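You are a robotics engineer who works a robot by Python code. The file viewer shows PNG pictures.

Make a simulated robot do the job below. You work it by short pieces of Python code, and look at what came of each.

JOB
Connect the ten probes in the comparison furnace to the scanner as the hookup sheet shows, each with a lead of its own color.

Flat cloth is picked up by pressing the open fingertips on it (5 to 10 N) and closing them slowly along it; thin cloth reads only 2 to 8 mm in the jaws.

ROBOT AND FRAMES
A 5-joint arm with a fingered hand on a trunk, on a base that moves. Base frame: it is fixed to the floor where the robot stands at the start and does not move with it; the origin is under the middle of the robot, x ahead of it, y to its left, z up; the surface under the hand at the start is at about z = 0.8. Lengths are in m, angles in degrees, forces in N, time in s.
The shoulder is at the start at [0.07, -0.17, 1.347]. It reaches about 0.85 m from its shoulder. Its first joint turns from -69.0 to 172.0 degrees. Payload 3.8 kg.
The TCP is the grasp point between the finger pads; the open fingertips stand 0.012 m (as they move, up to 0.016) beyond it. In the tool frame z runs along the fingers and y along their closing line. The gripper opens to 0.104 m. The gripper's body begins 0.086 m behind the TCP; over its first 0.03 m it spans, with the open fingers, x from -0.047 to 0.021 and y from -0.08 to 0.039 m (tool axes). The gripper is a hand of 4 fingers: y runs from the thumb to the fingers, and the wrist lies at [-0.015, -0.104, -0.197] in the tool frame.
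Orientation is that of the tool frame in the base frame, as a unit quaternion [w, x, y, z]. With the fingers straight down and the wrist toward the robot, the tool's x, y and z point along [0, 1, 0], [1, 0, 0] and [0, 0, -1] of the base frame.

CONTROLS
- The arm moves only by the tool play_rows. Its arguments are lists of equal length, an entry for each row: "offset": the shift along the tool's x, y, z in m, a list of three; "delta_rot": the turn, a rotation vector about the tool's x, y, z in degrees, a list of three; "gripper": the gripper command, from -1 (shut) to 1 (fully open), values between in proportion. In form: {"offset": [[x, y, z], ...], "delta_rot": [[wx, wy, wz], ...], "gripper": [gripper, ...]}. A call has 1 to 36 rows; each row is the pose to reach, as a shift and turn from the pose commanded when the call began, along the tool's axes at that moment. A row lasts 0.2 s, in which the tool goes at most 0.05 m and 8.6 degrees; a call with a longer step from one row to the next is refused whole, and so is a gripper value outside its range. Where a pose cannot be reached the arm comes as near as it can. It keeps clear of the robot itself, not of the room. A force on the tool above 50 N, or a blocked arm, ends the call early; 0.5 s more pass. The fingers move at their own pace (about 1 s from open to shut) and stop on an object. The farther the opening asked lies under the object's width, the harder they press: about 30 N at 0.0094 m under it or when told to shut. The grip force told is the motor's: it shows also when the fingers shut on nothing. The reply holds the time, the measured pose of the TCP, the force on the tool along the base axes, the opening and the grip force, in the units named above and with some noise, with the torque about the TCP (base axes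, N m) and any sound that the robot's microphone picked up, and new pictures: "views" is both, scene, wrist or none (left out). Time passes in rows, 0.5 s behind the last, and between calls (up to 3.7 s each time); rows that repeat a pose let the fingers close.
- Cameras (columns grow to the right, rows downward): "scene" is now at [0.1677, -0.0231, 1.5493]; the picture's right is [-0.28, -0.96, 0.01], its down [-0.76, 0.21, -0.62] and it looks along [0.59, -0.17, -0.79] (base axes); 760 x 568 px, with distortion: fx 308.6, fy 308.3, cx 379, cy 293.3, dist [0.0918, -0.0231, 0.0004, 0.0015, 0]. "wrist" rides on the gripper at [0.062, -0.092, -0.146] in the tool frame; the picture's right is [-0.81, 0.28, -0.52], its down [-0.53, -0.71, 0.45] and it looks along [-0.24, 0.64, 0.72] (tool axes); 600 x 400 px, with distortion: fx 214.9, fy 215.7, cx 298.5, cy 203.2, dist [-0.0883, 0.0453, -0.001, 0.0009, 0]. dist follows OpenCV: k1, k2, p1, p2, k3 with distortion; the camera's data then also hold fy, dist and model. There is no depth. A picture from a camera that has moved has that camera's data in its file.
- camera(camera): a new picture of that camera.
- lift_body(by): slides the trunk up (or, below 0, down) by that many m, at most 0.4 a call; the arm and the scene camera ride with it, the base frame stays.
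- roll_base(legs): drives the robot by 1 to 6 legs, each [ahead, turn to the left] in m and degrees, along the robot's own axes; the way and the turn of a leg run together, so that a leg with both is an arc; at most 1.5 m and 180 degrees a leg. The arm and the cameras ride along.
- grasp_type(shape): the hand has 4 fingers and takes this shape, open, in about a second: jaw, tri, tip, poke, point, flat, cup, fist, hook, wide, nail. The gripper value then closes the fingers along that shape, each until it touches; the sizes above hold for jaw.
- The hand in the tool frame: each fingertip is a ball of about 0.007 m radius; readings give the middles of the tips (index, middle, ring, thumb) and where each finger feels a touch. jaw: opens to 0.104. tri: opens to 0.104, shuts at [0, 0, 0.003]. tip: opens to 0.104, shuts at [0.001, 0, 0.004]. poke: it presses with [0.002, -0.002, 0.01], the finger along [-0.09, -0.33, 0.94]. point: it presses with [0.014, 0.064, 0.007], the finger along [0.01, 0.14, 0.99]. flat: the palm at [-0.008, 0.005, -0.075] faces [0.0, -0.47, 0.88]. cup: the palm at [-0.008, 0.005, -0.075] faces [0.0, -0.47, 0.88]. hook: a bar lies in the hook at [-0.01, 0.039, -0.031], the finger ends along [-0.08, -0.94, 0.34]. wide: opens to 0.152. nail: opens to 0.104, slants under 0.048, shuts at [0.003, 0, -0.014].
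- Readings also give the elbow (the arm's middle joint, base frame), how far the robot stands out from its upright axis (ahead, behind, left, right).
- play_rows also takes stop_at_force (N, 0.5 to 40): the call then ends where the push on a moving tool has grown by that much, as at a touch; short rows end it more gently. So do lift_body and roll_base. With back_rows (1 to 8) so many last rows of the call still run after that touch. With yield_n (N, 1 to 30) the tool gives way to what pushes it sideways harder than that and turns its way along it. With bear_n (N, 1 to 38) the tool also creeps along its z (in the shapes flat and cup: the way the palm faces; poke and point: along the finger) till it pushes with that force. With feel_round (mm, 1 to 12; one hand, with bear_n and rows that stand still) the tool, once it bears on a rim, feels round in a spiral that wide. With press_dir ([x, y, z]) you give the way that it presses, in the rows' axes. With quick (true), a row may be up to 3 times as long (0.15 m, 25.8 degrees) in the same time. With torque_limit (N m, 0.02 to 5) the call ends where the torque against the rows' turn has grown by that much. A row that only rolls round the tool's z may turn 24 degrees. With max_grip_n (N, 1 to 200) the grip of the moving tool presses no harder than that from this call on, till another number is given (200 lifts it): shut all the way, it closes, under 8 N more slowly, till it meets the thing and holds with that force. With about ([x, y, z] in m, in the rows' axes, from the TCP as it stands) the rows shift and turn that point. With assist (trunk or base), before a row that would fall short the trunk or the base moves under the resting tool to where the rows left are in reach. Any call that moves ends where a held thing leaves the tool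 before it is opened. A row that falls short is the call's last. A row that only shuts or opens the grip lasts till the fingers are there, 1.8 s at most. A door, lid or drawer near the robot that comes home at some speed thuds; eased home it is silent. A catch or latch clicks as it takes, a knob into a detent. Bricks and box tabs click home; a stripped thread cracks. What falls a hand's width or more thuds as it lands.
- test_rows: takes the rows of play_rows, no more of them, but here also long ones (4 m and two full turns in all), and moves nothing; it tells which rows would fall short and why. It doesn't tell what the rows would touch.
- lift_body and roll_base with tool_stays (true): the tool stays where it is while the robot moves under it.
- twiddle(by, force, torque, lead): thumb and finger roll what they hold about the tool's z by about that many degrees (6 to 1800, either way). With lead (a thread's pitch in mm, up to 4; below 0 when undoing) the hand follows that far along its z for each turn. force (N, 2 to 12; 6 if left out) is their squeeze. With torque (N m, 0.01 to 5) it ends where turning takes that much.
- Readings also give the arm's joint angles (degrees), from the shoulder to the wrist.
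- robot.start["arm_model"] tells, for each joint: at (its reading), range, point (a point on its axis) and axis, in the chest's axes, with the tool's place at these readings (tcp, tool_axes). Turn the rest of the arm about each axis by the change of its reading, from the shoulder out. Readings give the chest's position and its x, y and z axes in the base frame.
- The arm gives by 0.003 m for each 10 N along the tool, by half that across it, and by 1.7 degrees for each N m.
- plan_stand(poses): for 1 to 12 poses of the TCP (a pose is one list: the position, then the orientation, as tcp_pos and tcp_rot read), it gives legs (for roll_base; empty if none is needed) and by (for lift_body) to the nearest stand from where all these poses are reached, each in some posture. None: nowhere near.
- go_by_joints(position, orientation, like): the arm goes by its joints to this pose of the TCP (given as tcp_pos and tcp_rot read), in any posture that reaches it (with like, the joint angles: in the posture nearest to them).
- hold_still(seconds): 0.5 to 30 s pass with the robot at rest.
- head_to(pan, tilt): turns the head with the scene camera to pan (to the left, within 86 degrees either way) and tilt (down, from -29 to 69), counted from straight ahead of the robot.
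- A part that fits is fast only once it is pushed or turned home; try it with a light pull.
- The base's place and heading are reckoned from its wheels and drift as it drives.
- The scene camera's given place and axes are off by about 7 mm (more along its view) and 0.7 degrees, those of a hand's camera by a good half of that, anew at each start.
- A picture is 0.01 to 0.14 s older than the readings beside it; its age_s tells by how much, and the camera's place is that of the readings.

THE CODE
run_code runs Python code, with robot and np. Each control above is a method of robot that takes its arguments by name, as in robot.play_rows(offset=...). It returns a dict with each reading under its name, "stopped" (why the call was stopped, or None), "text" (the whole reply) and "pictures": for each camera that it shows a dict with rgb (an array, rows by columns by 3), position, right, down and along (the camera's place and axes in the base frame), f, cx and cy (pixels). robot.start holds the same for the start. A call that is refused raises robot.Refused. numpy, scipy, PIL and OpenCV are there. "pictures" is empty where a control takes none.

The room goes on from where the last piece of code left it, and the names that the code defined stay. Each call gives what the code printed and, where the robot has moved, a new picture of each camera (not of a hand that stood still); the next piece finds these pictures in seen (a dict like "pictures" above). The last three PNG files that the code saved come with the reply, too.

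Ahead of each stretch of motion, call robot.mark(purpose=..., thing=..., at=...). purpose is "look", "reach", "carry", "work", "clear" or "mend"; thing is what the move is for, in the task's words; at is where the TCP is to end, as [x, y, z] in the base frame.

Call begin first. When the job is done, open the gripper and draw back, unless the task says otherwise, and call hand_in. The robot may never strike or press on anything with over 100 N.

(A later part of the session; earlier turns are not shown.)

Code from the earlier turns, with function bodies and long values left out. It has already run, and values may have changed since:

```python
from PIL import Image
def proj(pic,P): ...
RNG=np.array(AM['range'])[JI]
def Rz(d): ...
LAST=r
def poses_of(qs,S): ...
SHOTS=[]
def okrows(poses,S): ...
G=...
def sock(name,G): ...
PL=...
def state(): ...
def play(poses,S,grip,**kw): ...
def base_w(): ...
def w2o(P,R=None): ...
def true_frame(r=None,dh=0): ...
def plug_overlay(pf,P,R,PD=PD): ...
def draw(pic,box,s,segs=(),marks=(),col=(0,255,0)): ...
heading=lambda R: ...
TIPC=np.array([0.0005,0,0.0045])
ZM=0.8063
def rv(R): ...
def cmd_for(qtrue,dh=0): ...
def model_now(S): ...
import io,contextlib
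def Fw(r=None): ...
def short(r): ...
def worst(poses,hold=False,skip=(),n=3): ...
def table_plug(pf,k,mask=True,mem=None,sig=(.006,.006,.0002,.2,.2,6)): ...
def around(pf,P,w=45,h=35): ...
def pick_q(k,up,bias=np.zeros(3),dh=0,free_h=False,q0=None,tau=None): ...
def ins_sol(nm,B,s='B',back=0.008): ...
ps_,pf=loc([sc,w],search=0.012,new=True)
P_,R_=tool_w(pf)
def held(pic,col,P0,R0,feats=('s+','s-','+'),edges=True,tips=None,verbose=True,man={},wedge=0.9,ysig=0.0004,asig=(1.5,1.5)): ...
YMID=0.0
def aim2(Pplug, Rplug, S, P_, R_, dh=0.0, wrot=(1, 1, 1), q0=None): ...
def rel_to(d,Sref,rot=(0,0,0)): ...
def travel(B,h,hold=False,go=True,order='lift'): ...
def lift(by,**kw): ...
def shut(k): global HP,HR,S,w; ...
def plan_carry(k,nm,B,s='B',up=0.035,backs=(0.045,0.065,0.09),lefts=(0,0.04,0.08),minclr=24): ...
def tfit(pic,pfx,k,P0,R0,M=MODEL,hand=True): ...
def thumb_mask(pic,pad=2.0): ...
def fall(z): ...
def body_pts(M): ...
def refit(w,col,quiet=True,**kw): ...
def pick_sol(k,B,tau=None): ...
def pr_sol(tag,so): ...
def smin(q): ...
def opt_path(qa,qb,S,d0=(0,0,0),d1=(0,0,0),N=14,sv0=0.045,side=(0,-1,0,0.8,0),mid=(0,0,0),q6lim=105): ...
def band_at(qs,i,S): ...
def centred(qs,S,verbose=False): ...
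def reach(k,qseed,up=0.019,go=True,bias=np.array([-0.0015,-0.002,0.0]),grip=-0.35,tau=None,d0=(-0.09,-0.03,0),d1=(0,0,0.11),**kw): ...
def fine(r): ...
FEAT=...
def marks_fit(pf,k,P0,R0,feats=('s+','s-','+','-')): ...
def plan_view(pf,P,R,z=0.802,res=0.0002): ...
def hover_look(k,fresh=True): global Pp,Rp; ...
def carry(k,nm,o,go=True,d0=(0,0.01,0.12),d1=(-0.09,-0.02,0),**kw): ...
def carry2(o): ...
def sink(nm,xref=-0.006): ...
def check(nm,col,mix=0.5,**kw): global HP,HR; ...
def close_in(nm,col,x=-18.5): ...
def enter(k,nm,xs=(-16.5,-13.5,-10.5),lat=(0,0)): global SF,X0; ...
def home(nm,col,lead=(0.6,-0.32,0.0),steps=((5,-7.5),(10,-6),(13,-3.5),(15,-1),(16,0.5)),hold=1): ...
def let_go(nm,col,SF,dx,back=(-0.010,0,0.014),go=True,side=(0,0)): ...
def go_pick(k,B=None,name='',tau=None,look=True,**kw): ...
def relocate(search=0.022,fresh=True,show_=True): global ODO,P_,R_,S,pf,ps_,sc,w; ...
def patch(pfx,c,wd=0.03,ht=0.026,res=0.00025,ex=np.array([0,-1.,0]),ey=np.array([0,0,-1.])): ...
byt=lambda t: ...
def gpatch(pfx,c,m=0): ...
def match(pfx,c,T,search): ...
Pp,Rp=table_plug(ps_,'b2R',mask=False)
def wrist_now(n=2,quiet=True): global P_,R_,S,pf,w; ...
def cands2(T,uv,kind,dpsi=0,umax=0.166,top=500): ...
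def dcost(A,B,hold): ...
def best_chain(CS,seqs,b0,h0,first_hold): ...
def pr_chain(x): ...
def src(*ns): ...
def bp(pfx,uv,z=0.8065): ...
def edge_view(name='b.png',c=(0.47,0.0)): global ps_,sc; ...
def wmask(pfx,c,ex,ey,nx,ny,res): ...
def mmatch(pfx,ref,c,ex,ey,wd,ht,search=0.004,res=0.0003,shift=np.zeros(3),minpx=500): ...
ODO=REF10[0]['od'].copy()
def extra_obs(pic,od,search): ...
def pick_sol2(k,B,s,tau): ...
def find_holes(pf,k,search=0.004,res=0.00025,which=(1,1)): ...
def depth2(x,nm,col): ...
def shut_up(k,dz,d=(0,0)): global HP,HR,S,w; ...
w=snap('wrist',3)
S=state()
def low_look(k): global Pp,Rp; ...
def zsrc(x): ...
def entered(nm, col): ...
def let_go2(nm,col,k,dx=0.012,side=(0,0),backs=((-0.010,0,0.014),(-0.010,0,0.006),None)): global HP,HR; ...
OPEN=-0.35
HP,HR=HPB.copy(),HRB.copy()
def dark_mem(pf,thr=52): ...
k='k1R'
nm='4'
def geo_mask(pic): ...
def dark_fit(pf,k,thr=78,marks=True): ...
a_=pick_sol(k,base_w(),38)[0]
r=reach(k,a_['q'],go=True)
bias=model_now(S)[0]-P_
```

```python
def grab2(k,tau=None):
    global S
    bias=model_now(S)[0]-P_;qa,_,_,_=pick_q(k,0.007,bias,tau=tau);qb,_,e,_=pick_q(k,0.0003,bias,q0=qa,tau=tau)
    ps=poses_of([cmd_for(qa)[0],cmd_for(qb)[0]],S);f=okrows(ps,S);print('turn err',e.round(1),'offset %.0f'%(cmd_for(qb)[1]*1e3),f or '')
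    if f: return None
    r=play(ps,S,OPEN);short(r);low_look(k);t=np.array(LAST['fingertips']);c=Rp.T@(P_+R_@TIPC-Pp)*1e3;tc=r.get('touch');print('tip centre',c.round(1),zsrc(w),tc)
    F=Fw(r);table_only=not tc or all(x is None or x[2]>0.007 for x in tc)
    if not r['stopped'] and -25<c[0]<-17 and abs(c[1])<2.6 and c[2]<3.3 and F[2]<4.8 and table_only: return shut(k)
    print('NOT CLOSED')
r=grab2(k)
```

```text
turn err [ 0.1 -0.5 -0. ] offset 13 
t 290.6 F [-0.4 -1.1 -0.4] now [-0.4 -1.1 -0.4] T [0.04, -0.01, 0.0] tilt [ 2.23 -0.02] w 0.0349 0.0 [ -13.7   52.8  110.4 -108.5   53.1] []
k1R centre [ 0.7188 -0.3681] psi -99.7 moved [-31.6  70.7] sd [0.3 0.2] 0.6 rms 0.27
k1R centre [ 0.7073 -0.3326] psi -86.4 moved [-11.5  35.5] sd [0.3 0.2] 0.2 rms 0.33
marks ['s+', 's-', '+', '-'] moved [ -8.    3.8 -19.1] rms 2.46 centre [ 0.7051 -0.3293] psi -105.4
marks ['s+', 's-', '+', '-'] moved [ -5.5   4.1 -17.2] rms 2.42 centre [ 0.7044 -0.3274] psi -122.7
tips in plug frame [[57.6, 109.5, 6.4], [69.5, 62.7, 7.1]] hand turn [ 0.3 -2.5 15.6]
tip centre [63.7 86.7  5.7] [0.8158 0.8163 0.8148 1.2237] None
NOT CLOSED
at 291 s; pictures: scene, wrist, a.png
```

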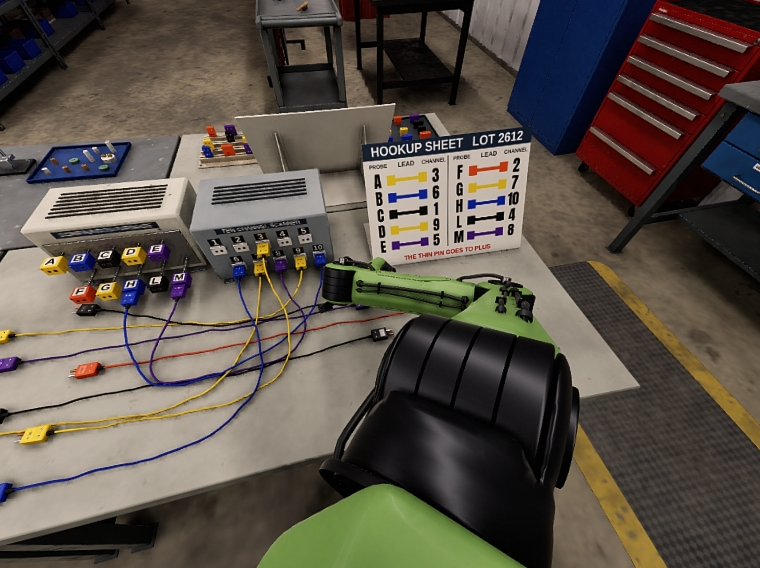

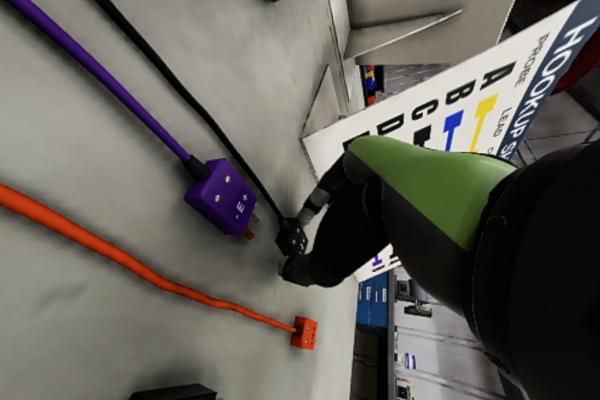

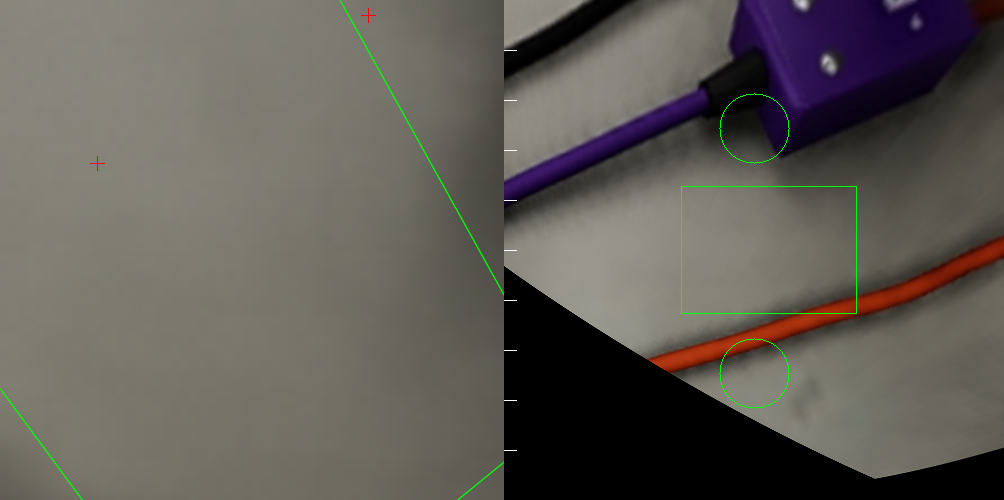

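```python
PL[k]=(0.7504,-0.4388,-98.5)
_df=dark_fit
def low_look(k):
    global Pp,Rp
    wrist_now(3);u,v,psi=PL[k];Ra=Rz(psi);Pa=np.array([u,v,ZM])+Ra[:,0]*0.0175
    if k[0]!='k':
        Pa,Ra=table_plug(pf,k,mask=thumb_mask(w,1),sig=(.003,.003,.0002,.2,.2,2));Pa[2]=ZM;Ra=Rz(heading(Ra));Pa,Ra=tfit(w,pf,k[0],Pa,Ra)[:2];print('render fit',(Pa-Ra[:,0]*0.0175)[:2],'%.1f'%heading(Ra))
    else: Pa,Ra=marks_fit(pf,k,Pa,Ra)
    Pb,Rb_=marks_fit(pf,k,Pa,Ra);Pp=(Pa+Pb)/2;Rp=Rz((heading(Ra)+heading(Rb_))/2);c=Pp-Rp[:,0]*0.0175;PL[k]=(c[0],c[1],heading(Rp))
    t=np.array(LAST['fingertips']);print('tips in plug frame',((P_+t[[0,3]]@R_.T-Pp)@Rp*1e3).round(1).tolist(),'hand turn',np.degrees(rv(Rp.T@R_@HR)).round(1))
    box=around(pf,c,28,28);Image.fromarray(np.hstack([draw(w,box,9,plug_overlay(pf,Pp,Rp),[(proj(pf,Pp+np.array(list(FEAT.values()))@Rp.T),(255,0,0))])[:500],plan_view(pf,Pp,Rp)])).save('a.png')
low_look(k);print((Rp.T@(P_+R_@TIPC-Pp)*1e3).round(1),zsrc(w),TIPC)
```

```text
marks ['s+', 's-', '+'] moved [ 2.6 -3.7 -0.3] rms 0.10 centre [ 0.7531 -0.4425] psi -98.8
marks ['s+', 's-', '+'] moved [ 0. -0. -0.] rms 0.09 centre [ 0.7532 -0.4426] psi -98.9
tips in plug frame [[-21.9, 20.6, 6.4], [-22.7, -27.7, 7.1]] hand turn [-0.  -2.5  0.4]
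[-22.   -3.    5.7] [0.8158 0.8163 0.8148 1.2237] [0.0005 0.     0.0045]
at 291 s; pictures: scene, wrist, a.png
```

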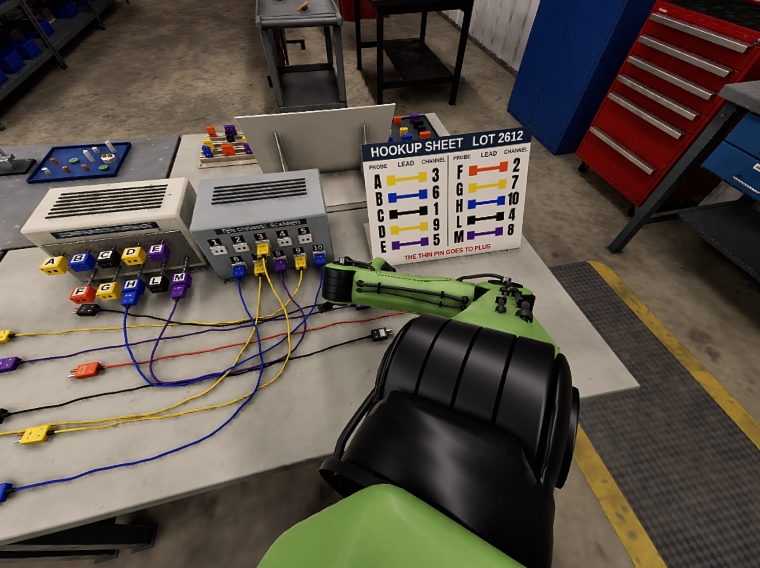

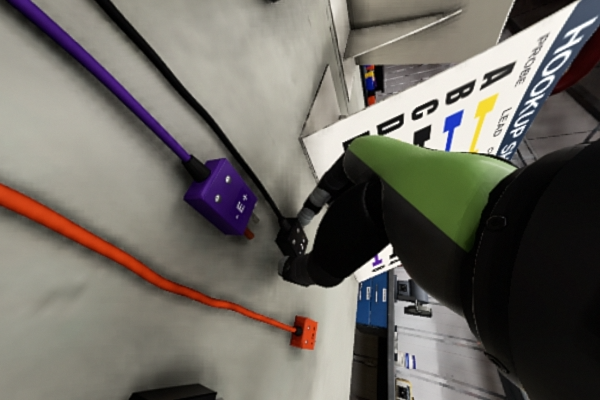

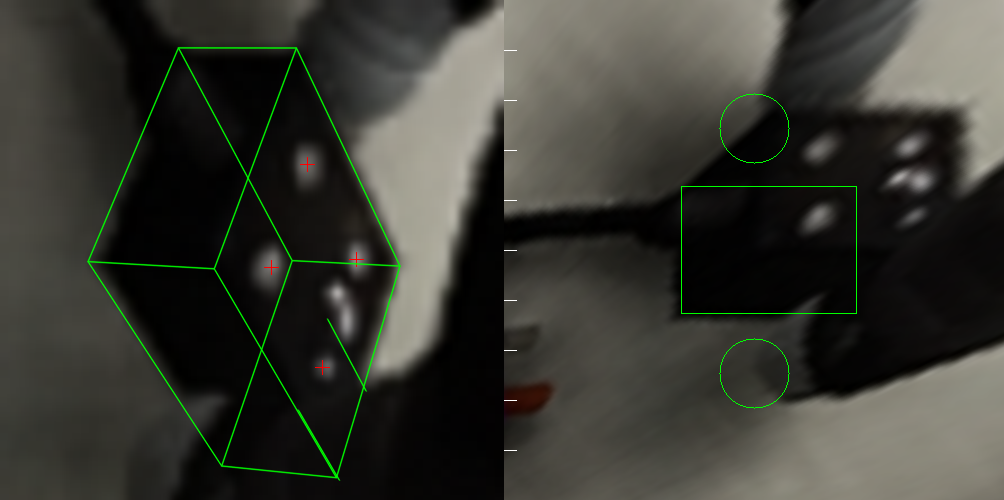

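```python
def settle(k,d_plug,close=True):
    global S
    S=state();dn=rel_to(Rp@(np.array(d_plug)*1e-3),S);ps=[dn];f=okrows(ps,S)
    if f: print(f);return
    r=play(ps,S,OPEN);short(r);low_look(k);c=Rp.T@(P_+R_@TIPC-Pp)*1e3;tc=r.get('touch');print('tip centre',c.round(1),zsrc(w),tc)
    F=Fw(r);table_only=not tc or all(x is None or x[2]>0.007 for x in tc)
    if close and not r['stopped'] and -25<c[0]<-17 and abs(c[1])<2.6 and (c[2]<3.3 or tc) and F[2]<4.8 and table_only: return shut(k)
    print('NOT CLOSED')
r=settle(k,(0,1.9,-2.8))
```

```text
t 291.1 F [-0.4  0.5  0.4] now [-0.4  0.5  0.4] T [0.0, 0.0, 0.0] tilt [ 2.24 -0.  ] w 0.0348 0.0 [ -13.7   52.6  109.7 -107.6   53.1] []
marks ['s+', 's-', '+'] moved [-2.3  3.7 -0.2] rms 0.07 centre [ 0.7509 -0.4389] psi -99.1
marks ['s+', 's-', '+'] moved [-0.1  0.1 -0.1] rms 0.07 centre [ 0.7509 -0.4388] psi -99.2
tips in plug frame [[-18.8, 24.9, 1.5], [-19.3, -23.4, 2.4]] hand turn [-0.1 -2.3  0.7]
tip centre [-18.7   1.3   0.9] [0.8113 0.8105 0.811  1.2237] None
t 291.8 F [-0.2 -0.2  0.2] now [ 0.3 -0.   0.8] T [0.0, -0.02, -0.05] tilt [2.23 0.01] w 0.0219 5.1 [ -13.7   52.6  109.7 -107.6   53.2] []
[[0.0001, 0.0179, 0.0048], [-0.0079, -0.0044, -0.0468], [-0.0247, -0.0066, -0.0551], [0.0007, -0.0199, 0.0032]] [[0.0008, 0.0146, 0.0065], None, None, [-0.0003, -0.0138, 0.0034]]
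held: pinch in plug [-20.8  -0.    2. ] tau 38.8 yaw -0.9 roll -0.1 res {'s+': [-0.1, -0.1], 's-': [0.0, 0.1], '+': [0.0, -0.0]} pin tip [-26.3  -1.5  28. ]
at 292 s; pictures: scene, wrist, a.png
```

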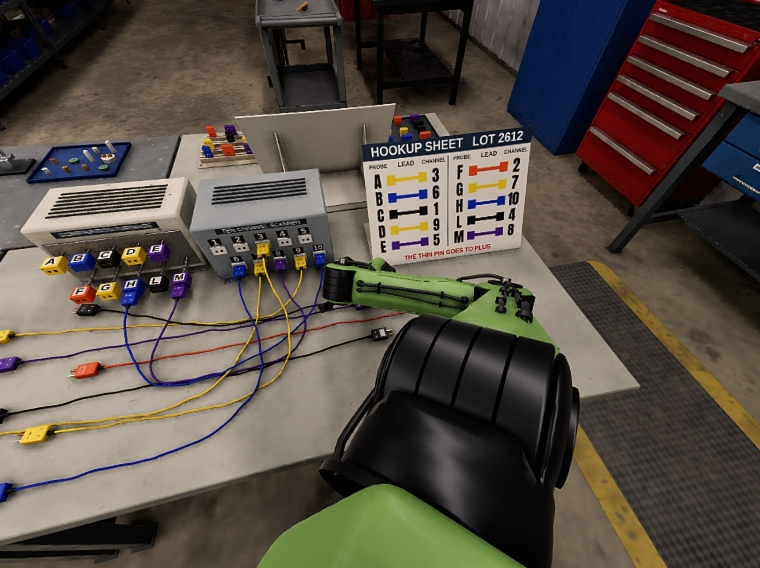

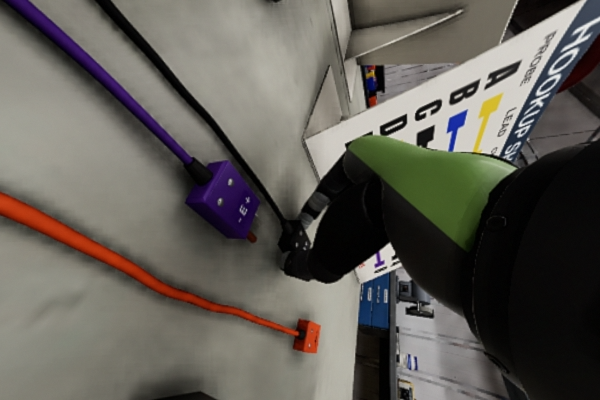

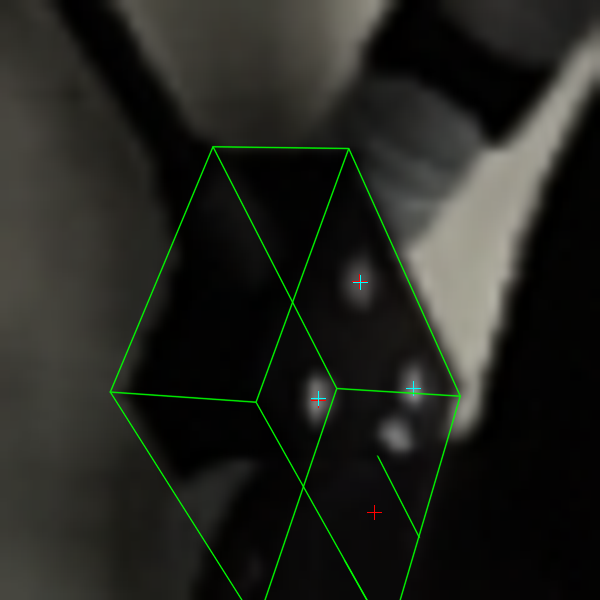

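```python
b=base_w()
for th in (44,46,48,50.2,53):
    B=(b[0],b[1],th);print('--',th)
    pr_sol('ins4',ins_sol('4',B));pr_sol('ins5',ins_sol('5',B));pr_sol('ins2',ins_sol('2',B));pr_sol('oR',pick_sol('oR',B));pr_sol('p1R',pick_sol('p1R',B))
```

```text
-- 44
ins4 e 5 h 1.108 ru 2.2 ratio 0.22 m 15 [-35. 132. 106. -11.  73.]
ins5 e 4 h 1.163 ru 3.7 ratio 0.13 m 28 [-37. 119. 107. -12.  59.]
oR e 19 h 1.227 ru 0.8 ratio 0.35 m 16 [-34.  61. 125. -99.  62.]
-- 46
ins4 e 5 h 1.137 ru 2.3 ratio 0.19 m 20 [-37. 127. 107. -14.  68.]
ins5 e 5 h 1.190 ru 4.3 ratio 0.10 m 28 [-38. 113. 107. -14.  55.]
oR e 17 h 1.242 ru 0.9 ratio 0.35 m 19 [-38.  62. 123. -96.  67.]
-- 48
ins4 e 5 h 1.163 ru 2.4 ratio 0.16 m 26 [-38. 121. 107. -16.  64.]
ins5 e 7 h 1.214 ru 5.3 ratio 0.08 m 28 [-38. 107. 106. -15.  50.]
oR e 16 h 1.255 ru 1.0 ratio 0.36 m 21 [-41.  63. 122. -94.  71.]
-- 50.2
ins4 e 6 h 1.190 ru 2.7 ratio 0.13 m 27 [-39. 115. 107. -18.  59.]
ins5 e 9 h 1.241 ru 6.9 ratio 0.06 m 27 [-39. 101. 105. -16.  45.]
ins2 e 11 h 1.101 ru 1.2 ratio 0.40 m 6 [-39. 141. 102. -14.  85.]
oR e 14 h 1.268 ru 1.1 ratio 0.36 m 21 [-45.  63. 120. -92.  76.]
-- 53
ins4 e 7 h 1.222 ru 3.5 ratio 0.10 m 27 [-39. 107. 106. -19.  53.]
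ins5 e 11 h 1.275 ru 7.4 ratio 0.06 m 27 [-39.  93. 103. -16.  39.]
ins2 e 11 h 1.136 ru 1.2 ratio 0.34 m 13 [-41. 134. 104. -18.  80.]
oR e 13 h 1.282 ru 1.2 ratio 0.37 m 17 [-49.  64. 118. -90.  81.]
at 292 s; pictures: none, as the robot has not moved
```

```python
B=np.array([b[0],b[1],47.0]);o=plan_carry(k,nm,B,high=True)
carry(k,nm,o,go=False,d0=(0,0.02,0.12),d1=(-0.07,-0.04,0))
```

```text
stand [ 0.135 -0.298 47.   ] h 1.151 q [-38. 124. 107. -15.  66.] | back 0.045 left 0.00 dh 0.000 strain -0.222 legs [[0.0, -3.212]] [('scanner', 27, 15, 1), ('plug3', 55, 18, 0)] plug [[0.82, -0.16], [0.82, -0.18], [0.82, -0.2]]
min sv 0.039
[ -13.   52.  105. -102.   50.] [ 0.752 -0.459  0.819] psi -96 pitch 0 roll 1 e 13 ratio 0.38
[ -15.   56.  112. -102.   48.] [ 0.757 -0.447  0.847] psi -89 pitch 2 roll 2 e 15 ratio 0.36
[ -16.   59.  117. -101.   47.] [ 0.762 -0.43   0.87 ] psi -83 pitch 2 roll 4 e 16 ratio 0.35
[-17.  61. 121. -98.  46.] [ 0.768 -0.408  0.887] psi -76 pitch 1 roll 6 e 17 ratio 0.35
[-18.  63. 124. -94.  45.] [ 0.774 -0.384  0.9  ] psi -69 pitch 0 roll 7 e 18 ratio 0.36
[-19.  65. 126. -89.  45.] [ 0.779 -0.357  0.911] psi -62 pitch -1 roll 9 e 18 ratio 0.38
[-20.  67. 128. -83.  45.] [ 0.785 -0.329  0.921] psi -55 pitch -2 roll 11 e 17 ratio 0.42
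[-20.  69. 129. -77.  45.] [ 0.789 -0.299  0.929] psi -48 pitch -3 roll 13 e 15 ratio 0.50
[-21.  72. 129. -70.  46.] [ 0.791 -0.267  0.934] psi -43 pitch -5 roll 17 e 9 ratio 0.55
[-23.  76. 128. -63.  47.] [ 0.801 -0.244  0.957] psi -37 pitch -4 roll 20 e 22 ratio 0.37
[-24.  82. 127. -56.  48.] [ 0.793 -0.235  0.946] psi -28 pitch -1 roll 17 e 12 ratio 0.23
[-26.  87. 125. -48.  49.] [ 0.803 -0.219  0.962] psi -20 pitch 1 roll 15 e 13 ratio 0.17
[-27.  93. 122. -40.  51.] [ 0.809 -0.2    0.969] psi -14 pitch 3 roll 13 e 11 ratio 0.14
[-29. 100. 119. -33.  52.] [ 0.817 -0.184  0.973] psi -8 pitch 3 roll 10 e 8 ratio 0.11
[-32. 106. 115. -25.  54.] [ 0.825 -0.171  0.974] psi -2 pitch 3 roll 6 e 5 ratio 0.10
[-33. 110. 112. -20.  55.] [ 0.832 -0.163  0.973] psi 1 pitch 3 roll 4 e 2 ratio 0.10
[-34. 112. 111. -18.  56.] [ 0.835 -0.159  0.973] psi 3 pitch 3 roll 2 e 1 ratio 0.10
path rows 17 offset [13, 15, 16, 17, 18, 18, 17, 15, 9, 22, 12, 13, 11, 8, 5, 2, 1] min ratio 0.10 centres [-2.0, -3.2, 1.2, 2.0, 1.6, 1.2] clear [('table', 12, 19, 0), ('sheet', 27, 2, 0), ('scanner', 33, 16, 16)] 
NOT RUN
at 292 s; pictures: scene, wrist
```

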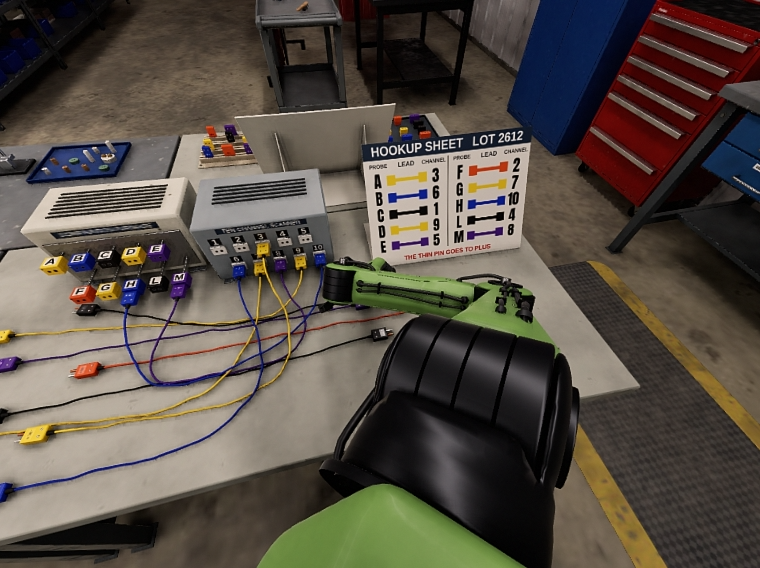

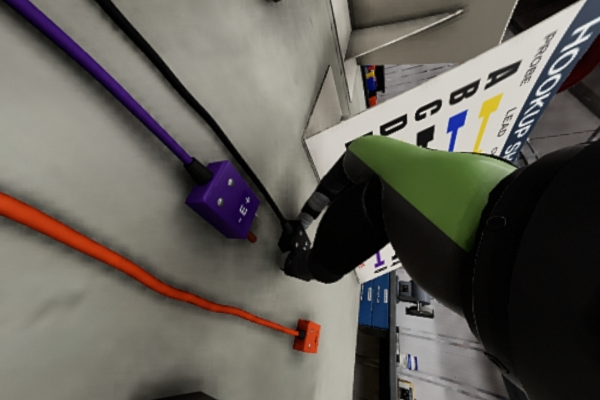

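```python
r=carry(k,nm,o,d0=(0,0.02,0.12),d1=(-0.07,-0.04,0))
if r is not None:
    HP,HR,im=refit(w,k[0]);Image.fromarray(im).save('a.png');print(LAST['fingertips'],LAST['finger_force'])
    O,Rs=sock(nm,G);q,dh,e=aim2(O+Rs[:,0]*-0.006,Rs,S,P_,R_,None);d=Rz(ODO[2])@(true_frame(dh=dh)[0]-true_frame()[0]);print('dh',dh,'face then',((P_+d+R_@HP-O)*1e3).round(1),worst([(P_+d*t,R_) for t in np.linspace(0,1,8)],True))
```

```text
min sv 0.039
path rows 17 offset [13, 15, 16, 17, 18, 18, 17, 15, 9, 22, 12, 13, 11, 8, 5, 2, 1] min ratio 0.10 centres [-2.0, -3.2, 1.2, 2.0, 1.6, 1.2] clear [('table', 12, 19, 0), ('sheet', 27, 2, 0), ('scanner', 33, 16, 16)] 
t 295.7 F [ 0.2 -0.1 -1. ] now [ 0.2 -0.1 -1. ] T [0.02, -0.01, 0.02] tilt [2.22 0.02] w 0.0205 13.4 [-34.5 116.7 116.4 -24.6  59. ] []
drove [[0.0, -3.212]] None tilt [ 2.32 -0.11] F [-1.  -0.1 -0.1]
loc ['1,2,5,A,B,D,E,F,G,*****', '1,2,4,5,D,********'] rms 0.06 pe [[-0.9, 0.3, -0.2, -0.0, 0.1, 0.0], [0.9, -0.3, 0.7, 0.2, -0.0, 0.0]] base [ 0.133 -0.294 47.028]
tool [ 0.8184 -0.2006  0.9768] model-seen [-2.1 -2.1 -2.3] hs 1.219 base off wheels [ 0.002 -0.     0.223]
fits (pin tip in tool; tau): [([-25.9, -2.0, 26.6], 38.3), ([-25.9, -2.0, 26.6], 38.3), ([-25.9, -2.0, 26.6], 38.3)]
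[[-0.0007, 0.0159, 0.0044], [-0.0079, -0.0025, -0.059], [-0.0252, -0.0039, -0.0662], [0.0003, -0.0197, 0.0025]] 13.7
dh -0.07138564859822294 face then [-45.5  -3.2  -4. ] [('plug3', 16, 0, 7), ('scanner', 28, 16, 0), ('plug9', 43, 18, 7)]
at 296 s; pictures: scene, wrist, b.png, a.png
```

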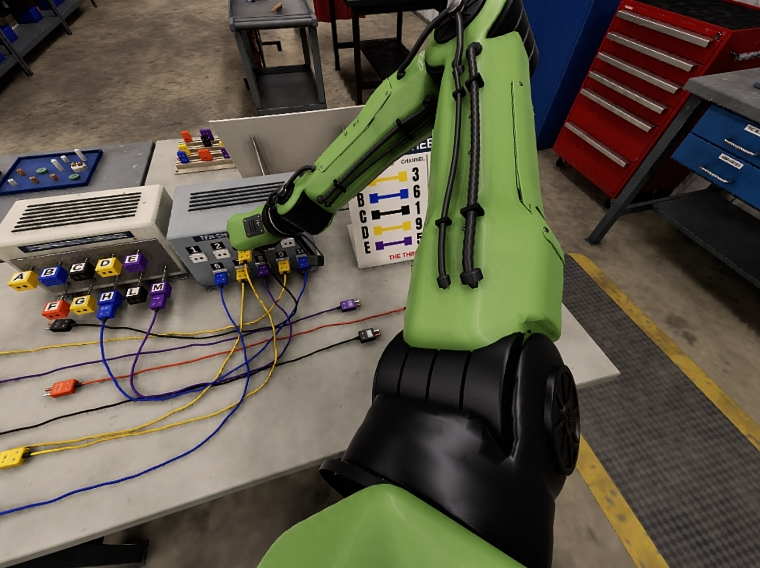

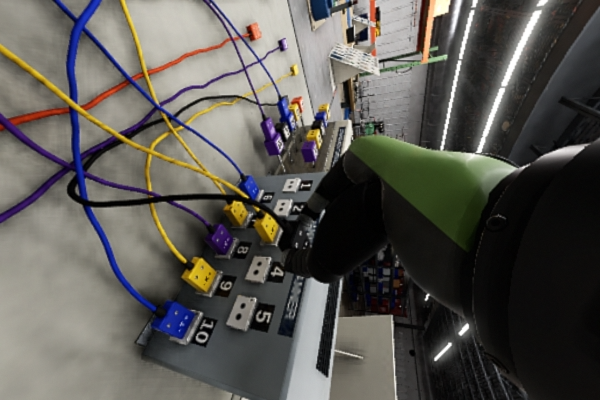

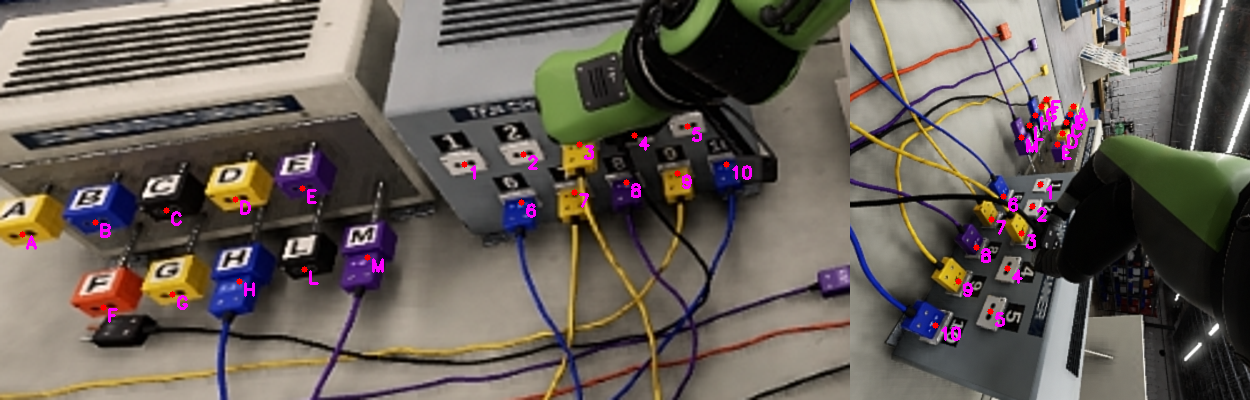

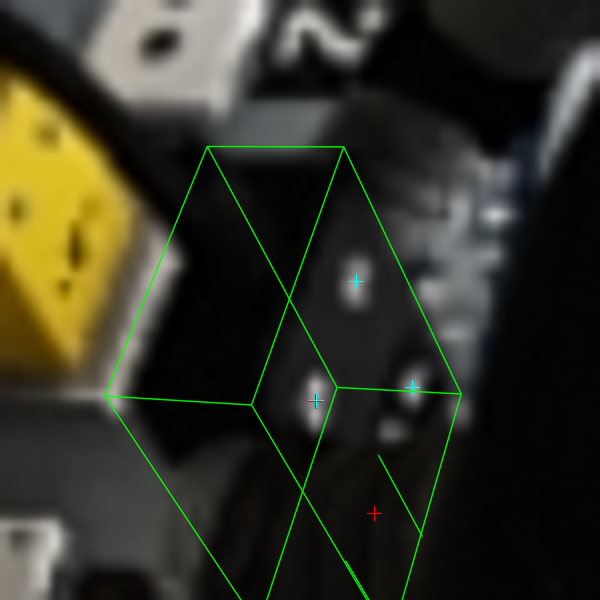

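```python
r=lift(dh+0.002);short(r);t=check(nm,k[0],0.5)
for x in SHOTS[-14:]:
    L=x['read']
    if x['cam']=='wrist' and L.get('touch'): print(x['id'],L['clock'],(np.array(L['fingertips'])[[0,3]]*1e3).round(1).tolist(),[None if a is None else (np.array(a)*1e3).round(1).tolist() for a in (L['touch'][0],L['touch'][3])])
print('earlier grips')
for i in (105,107,110,112,114,117,119,79,80,95,96):
    L=SHOTS[i]['read'];print(i,(np.array(L['fingertips'])[[0,3],1]*1e3).round(1).tolist(),[None if a is None else round(a[1]*1e3,1) for a in (L['touch'][0],L['touch'][3])])
print(YMID)
```

```text
t 297.8 F [-0.3  0.4  0.4] now [-0.3  0.4  0.4] T [-0.02, -0.02, -0.01] tilt [ 2.22 -0.  ] w 0.0205 13.5 [-34.3 115.  116.5 -24.7  57.4] []
loc ['5,D,***'] rms 0.06 pe [[0.4, -1.3, 0.3, 0.2, -0.0, -0.1]] base [ 0.133 -0.294 46.958]
fits (pin tip in tool; tau): [([-25.9, -1.6, 27.1], 38.8), ([-25.9, -1.6, 27.1], 38.8), ([-25.9, -1.6, 27.1], 38.8)]
new estimate moves the pin tips by [ 0.3  0.4 -0.4]
pin tips [-29.6  -7.5  -4.7] deg [ 2.5 -3.   0.6]
154 277.6 [[0.4, 15.4, 3.6], [-1.8, -17.8, 2.6]] [[0.0, 11.7, 3.2], [-1.7, -13.1, 3.3]]
155 279.2 [[0.4, 15.4, 3.6], [-1.8, -17.8, 2.6]] [[-0.4, 11.9, 4.1], [-1.9, -12.9, 2.9]]
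156 280.2 [[0.4, 15.4, 3.6], [0.4, -17.9, 3.1]] [[-0.2, 11.6, 3.8], [0.8, -12.6, 3.4]]
157 282.0 [[0.8, 16.2, 4.7], [1.8, -16.9, 3.2]] [[0.8, 12.8, 3.4], [2.4, -12.5, 1.6]]
164 291.8 [[0.1, 17.9, 4.8], [0.7, -19.9, 3.2]] [[0.8, 14.6, 6.5], [-0.3, -13.8, 3.4]]
165 296.4 [[-0.7, 15.9, 4.4], [0.3, -19.7, 2.5]] [[1.2, 11.4, 4.2], [1.0, -14.1, 1.7]]
167 297.8 [[0.4, 15.6, 4.0], [0.3, -19.7, 2.5]] [[1.6, 12.3, 4.3], [1.2, -14.0, 1.9]]
earlier grips
105 [17.7, -16.8] [12.6, -12.1]
107 [17.7, -16.8] [12.6, -12.1]
110 [17.7, -16.8] [13.1, -11.8]
112 [17.7, -16.8] [13.4, -12.4]
114 [17.7, -16.8] [13.0, -11.8]
117 [17.7, -16.8] [13.2, -12.4]
119 [17.7, -17.6] [13.4, -11.9]
79 [14.1, -17.8] [11.0, -14.0]
80 [14.1, -18.1] [11.5, -14.0]
95 [15.8, -17.6] [12.5, -13.0]
96 [15.8, -17.6] [13.7, -13.3]
0.0
at 298 s; pictures: scene, wrist, a.png
```

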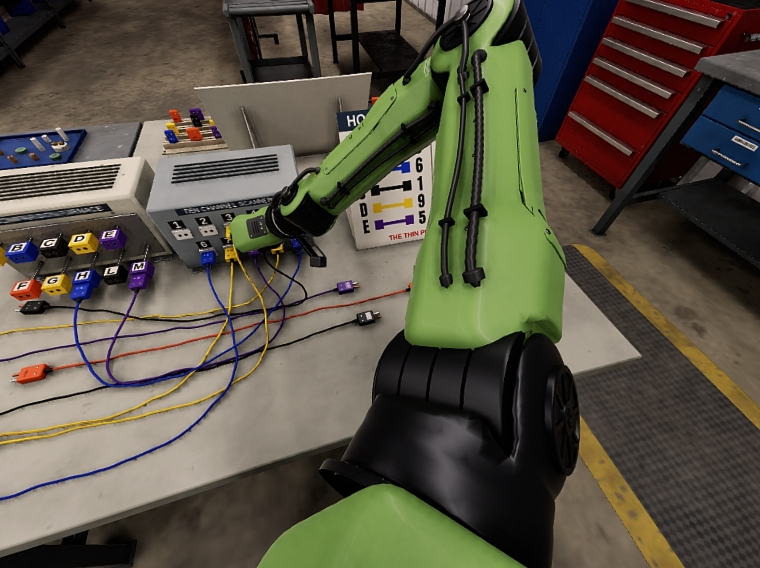

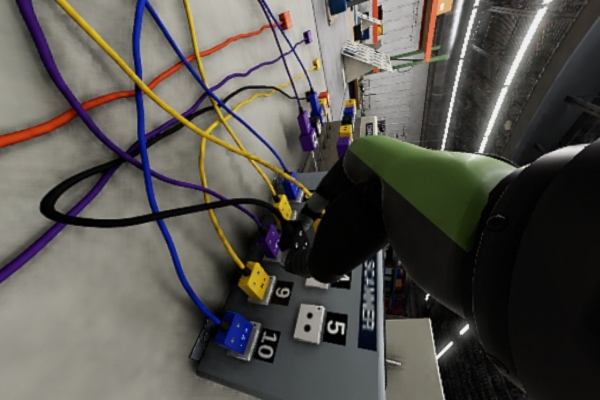

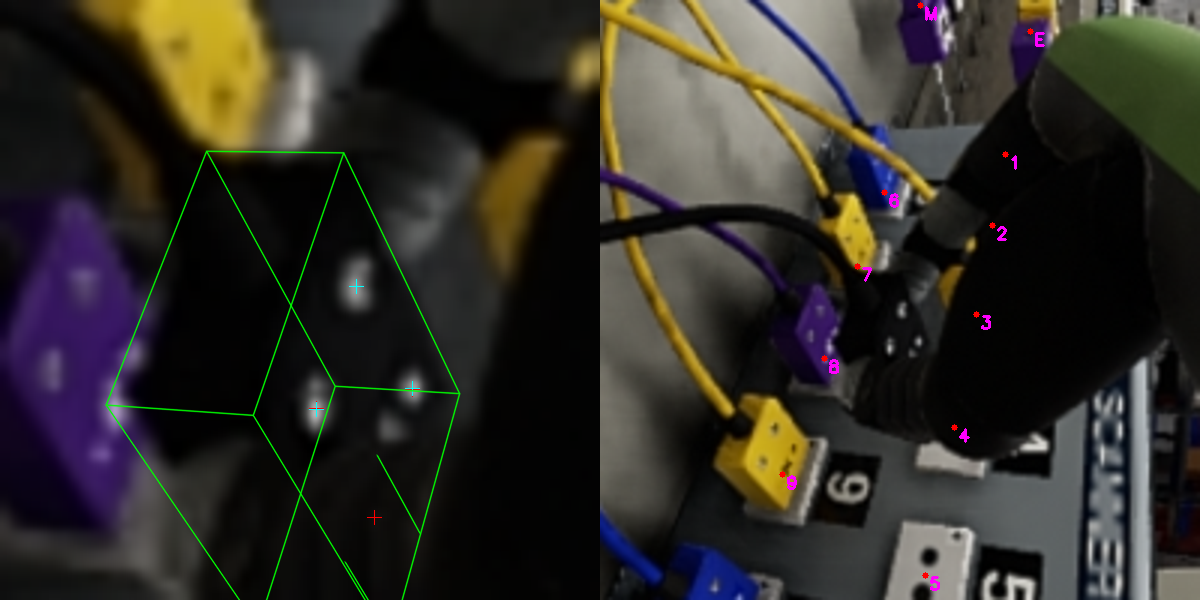

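```python
def set_y(y):
    global HP
    HP=HP+np.array([0,y*1e-3-(HP+HR[:,0]*0.015)[1],0])
set_y(-1.5)
t=close_in(nm,k[0],x=-18.5);L=LAST;print((np.array(L['fingertips'])[[0,3],1]*1e3).round(1).tolist(),[round(a[1]*1e3,1) for a in (L['touch'][0],L['touch'][3])],((HP+HR[:,0]*0.015)*1e3).round(1))
```

```text
turn left [ 1.8 -2.1 -0.3] [ 0.6 -0.5  0.1] e 1 
t 299.2 F [-0.8  0.1  0.4] now [-0.8  0.1  0.4] T [-0.01, -0.02, 0.0] tilt [2.24 0.01] w 0.0205 13.9 [-37.1 122.7 108.9 -17.2  66. ] []
loc ['5,D,****'] rms 0.07 pe [[-0.5, -0.6, 0.8, 0.2, 0.0, -0.1]] base [ 0.133 -0.293 46.881]
fits (pin tip in tool; tau): [([-25.9, -1.6, 27.1], 38.8), ([-25.9, -1.6, 27.1], 38.8), ([-25.9, -1.6, 27.1], 38.8)]
new estimate moves the pin tips by [ 0.1 -0.1 -0.2]
pin tips [-1.6 -0.4 -1. ] deg [ 0.7 -0.3  0.2]
[15.6, -19.7] [11.3, -14.5] [-25.9  -1.5  27. ]
at 299 s; pictures: scene, wrist, a.png
```

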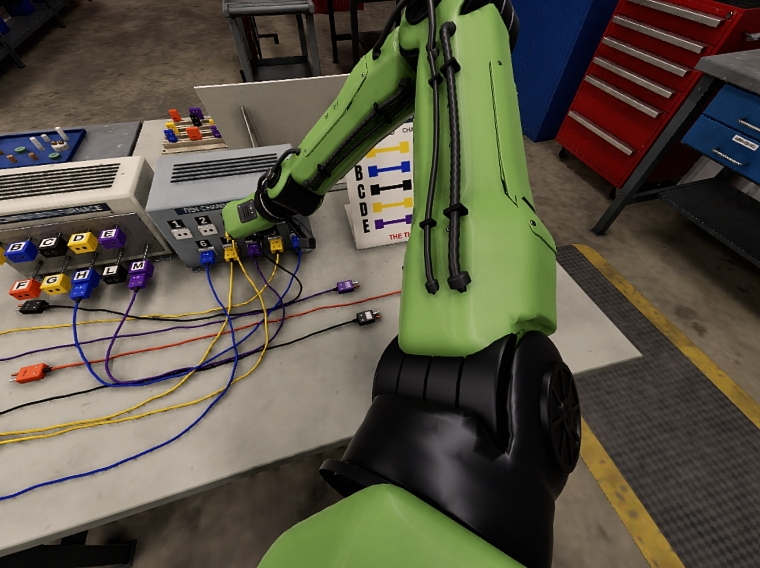

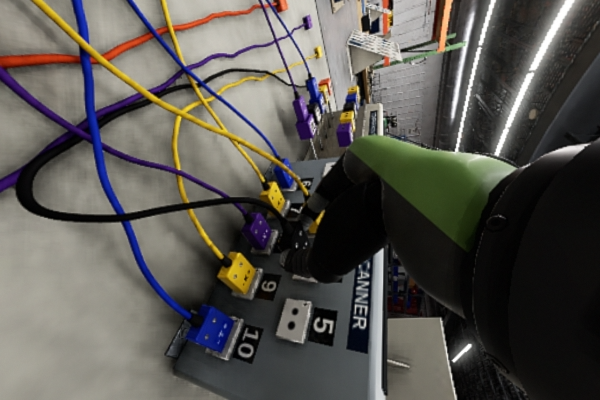

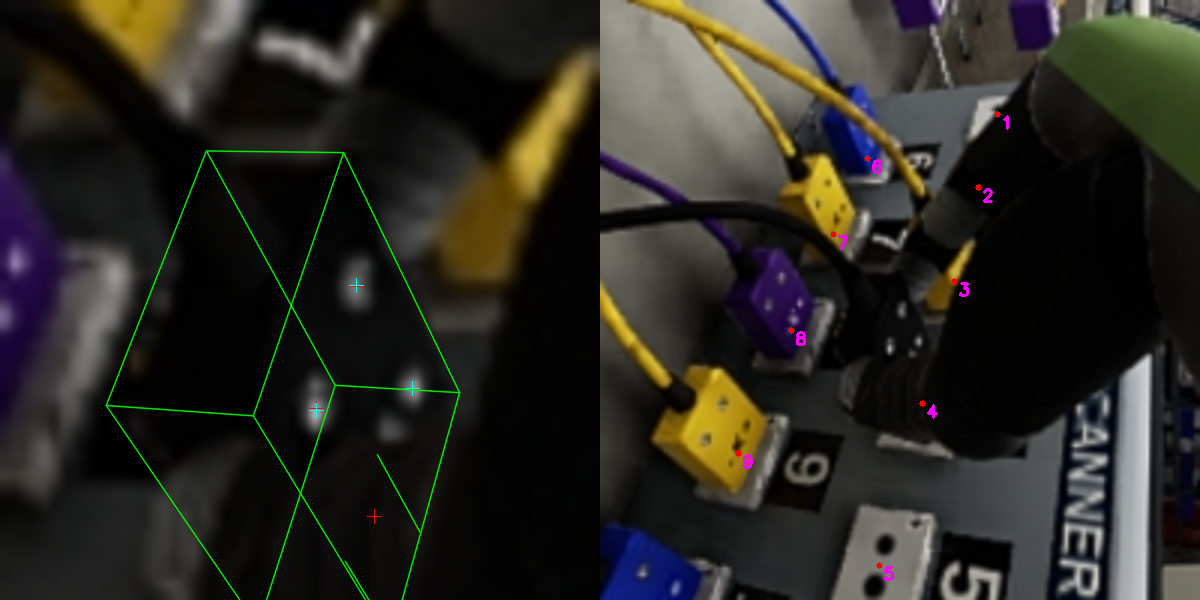

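```python
def entered(nm,col):
    O,Rs=sock(nm,G)
    with contextlib.redirect_stdout(io.StringIO()): Pn,Rn,im=held(w,col,HP,HR,edges=False,asig=(0.7,0.5))
    t=(P_+R_@(Pn+Rn[:,0]*0.015)-O)*1e3;F=Fw();print('pin tips now',t.round(1),'F',F);Image.fromarray(im).save('a.png');return (t[0]>1.3 and F[0]>-3) or (t[0]>2 and F[0]>-4.6)
ok=enter(k,nm,xs=(-17,-14,-10.5),lat=(0,0.5));ok2=entered(nm,k[0]);print(ok,ok2)
if ok2:
    snapd=home(nm,k[0],lead=(0.6,-0.33,-0.02));print('snap',snapd)
```

```text
turn left [ 0.8 -0.6  0.1] [ 0.3 -0.2  0.1] e 2 
t 300.4 F [-0.8 -0.2 -0.8] now [-0.8 -0.2 -0.8] T [0.0, 0.03, -0.01] tilt [2.25 0.  ] w 0.0205 14.1 [-37.6 123.9 107.5 -16.1  67.2] []
face [-11.8   0.1   0.7] F [-0.8 -0.2 -0.8]
pin tips now [3.  0.1 0.6] F [-0.8 -0.2 -0.8]
True True
t 301.7 F [-12.9   3.   -2. ] now [-12.9   3.   -2. ] T [0.03, 0.03, 0.17] tilt [ 2.12 -0.02] w 0.0194 29.8 [-39.1 125.3 103.1 -11.6  68.5] ['heard: snap']
tips [[0.4, 15.6, 4.0], [2.5, -17.2, 2.0]] in socket frame [[-17.6, 15.4, 1.4], [-20.6, -17.4, 2.2]]
depth: face at 1.0 mm side [-0. -0.] deg [ 0.6 -0.7  1.2] rms 0.04
force [-12.9   3.   -2. ] moment at the pins [ 0.007 -0.076  0.097]
snap True
at 302 s; pictures: scene, wrist, a.png
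```

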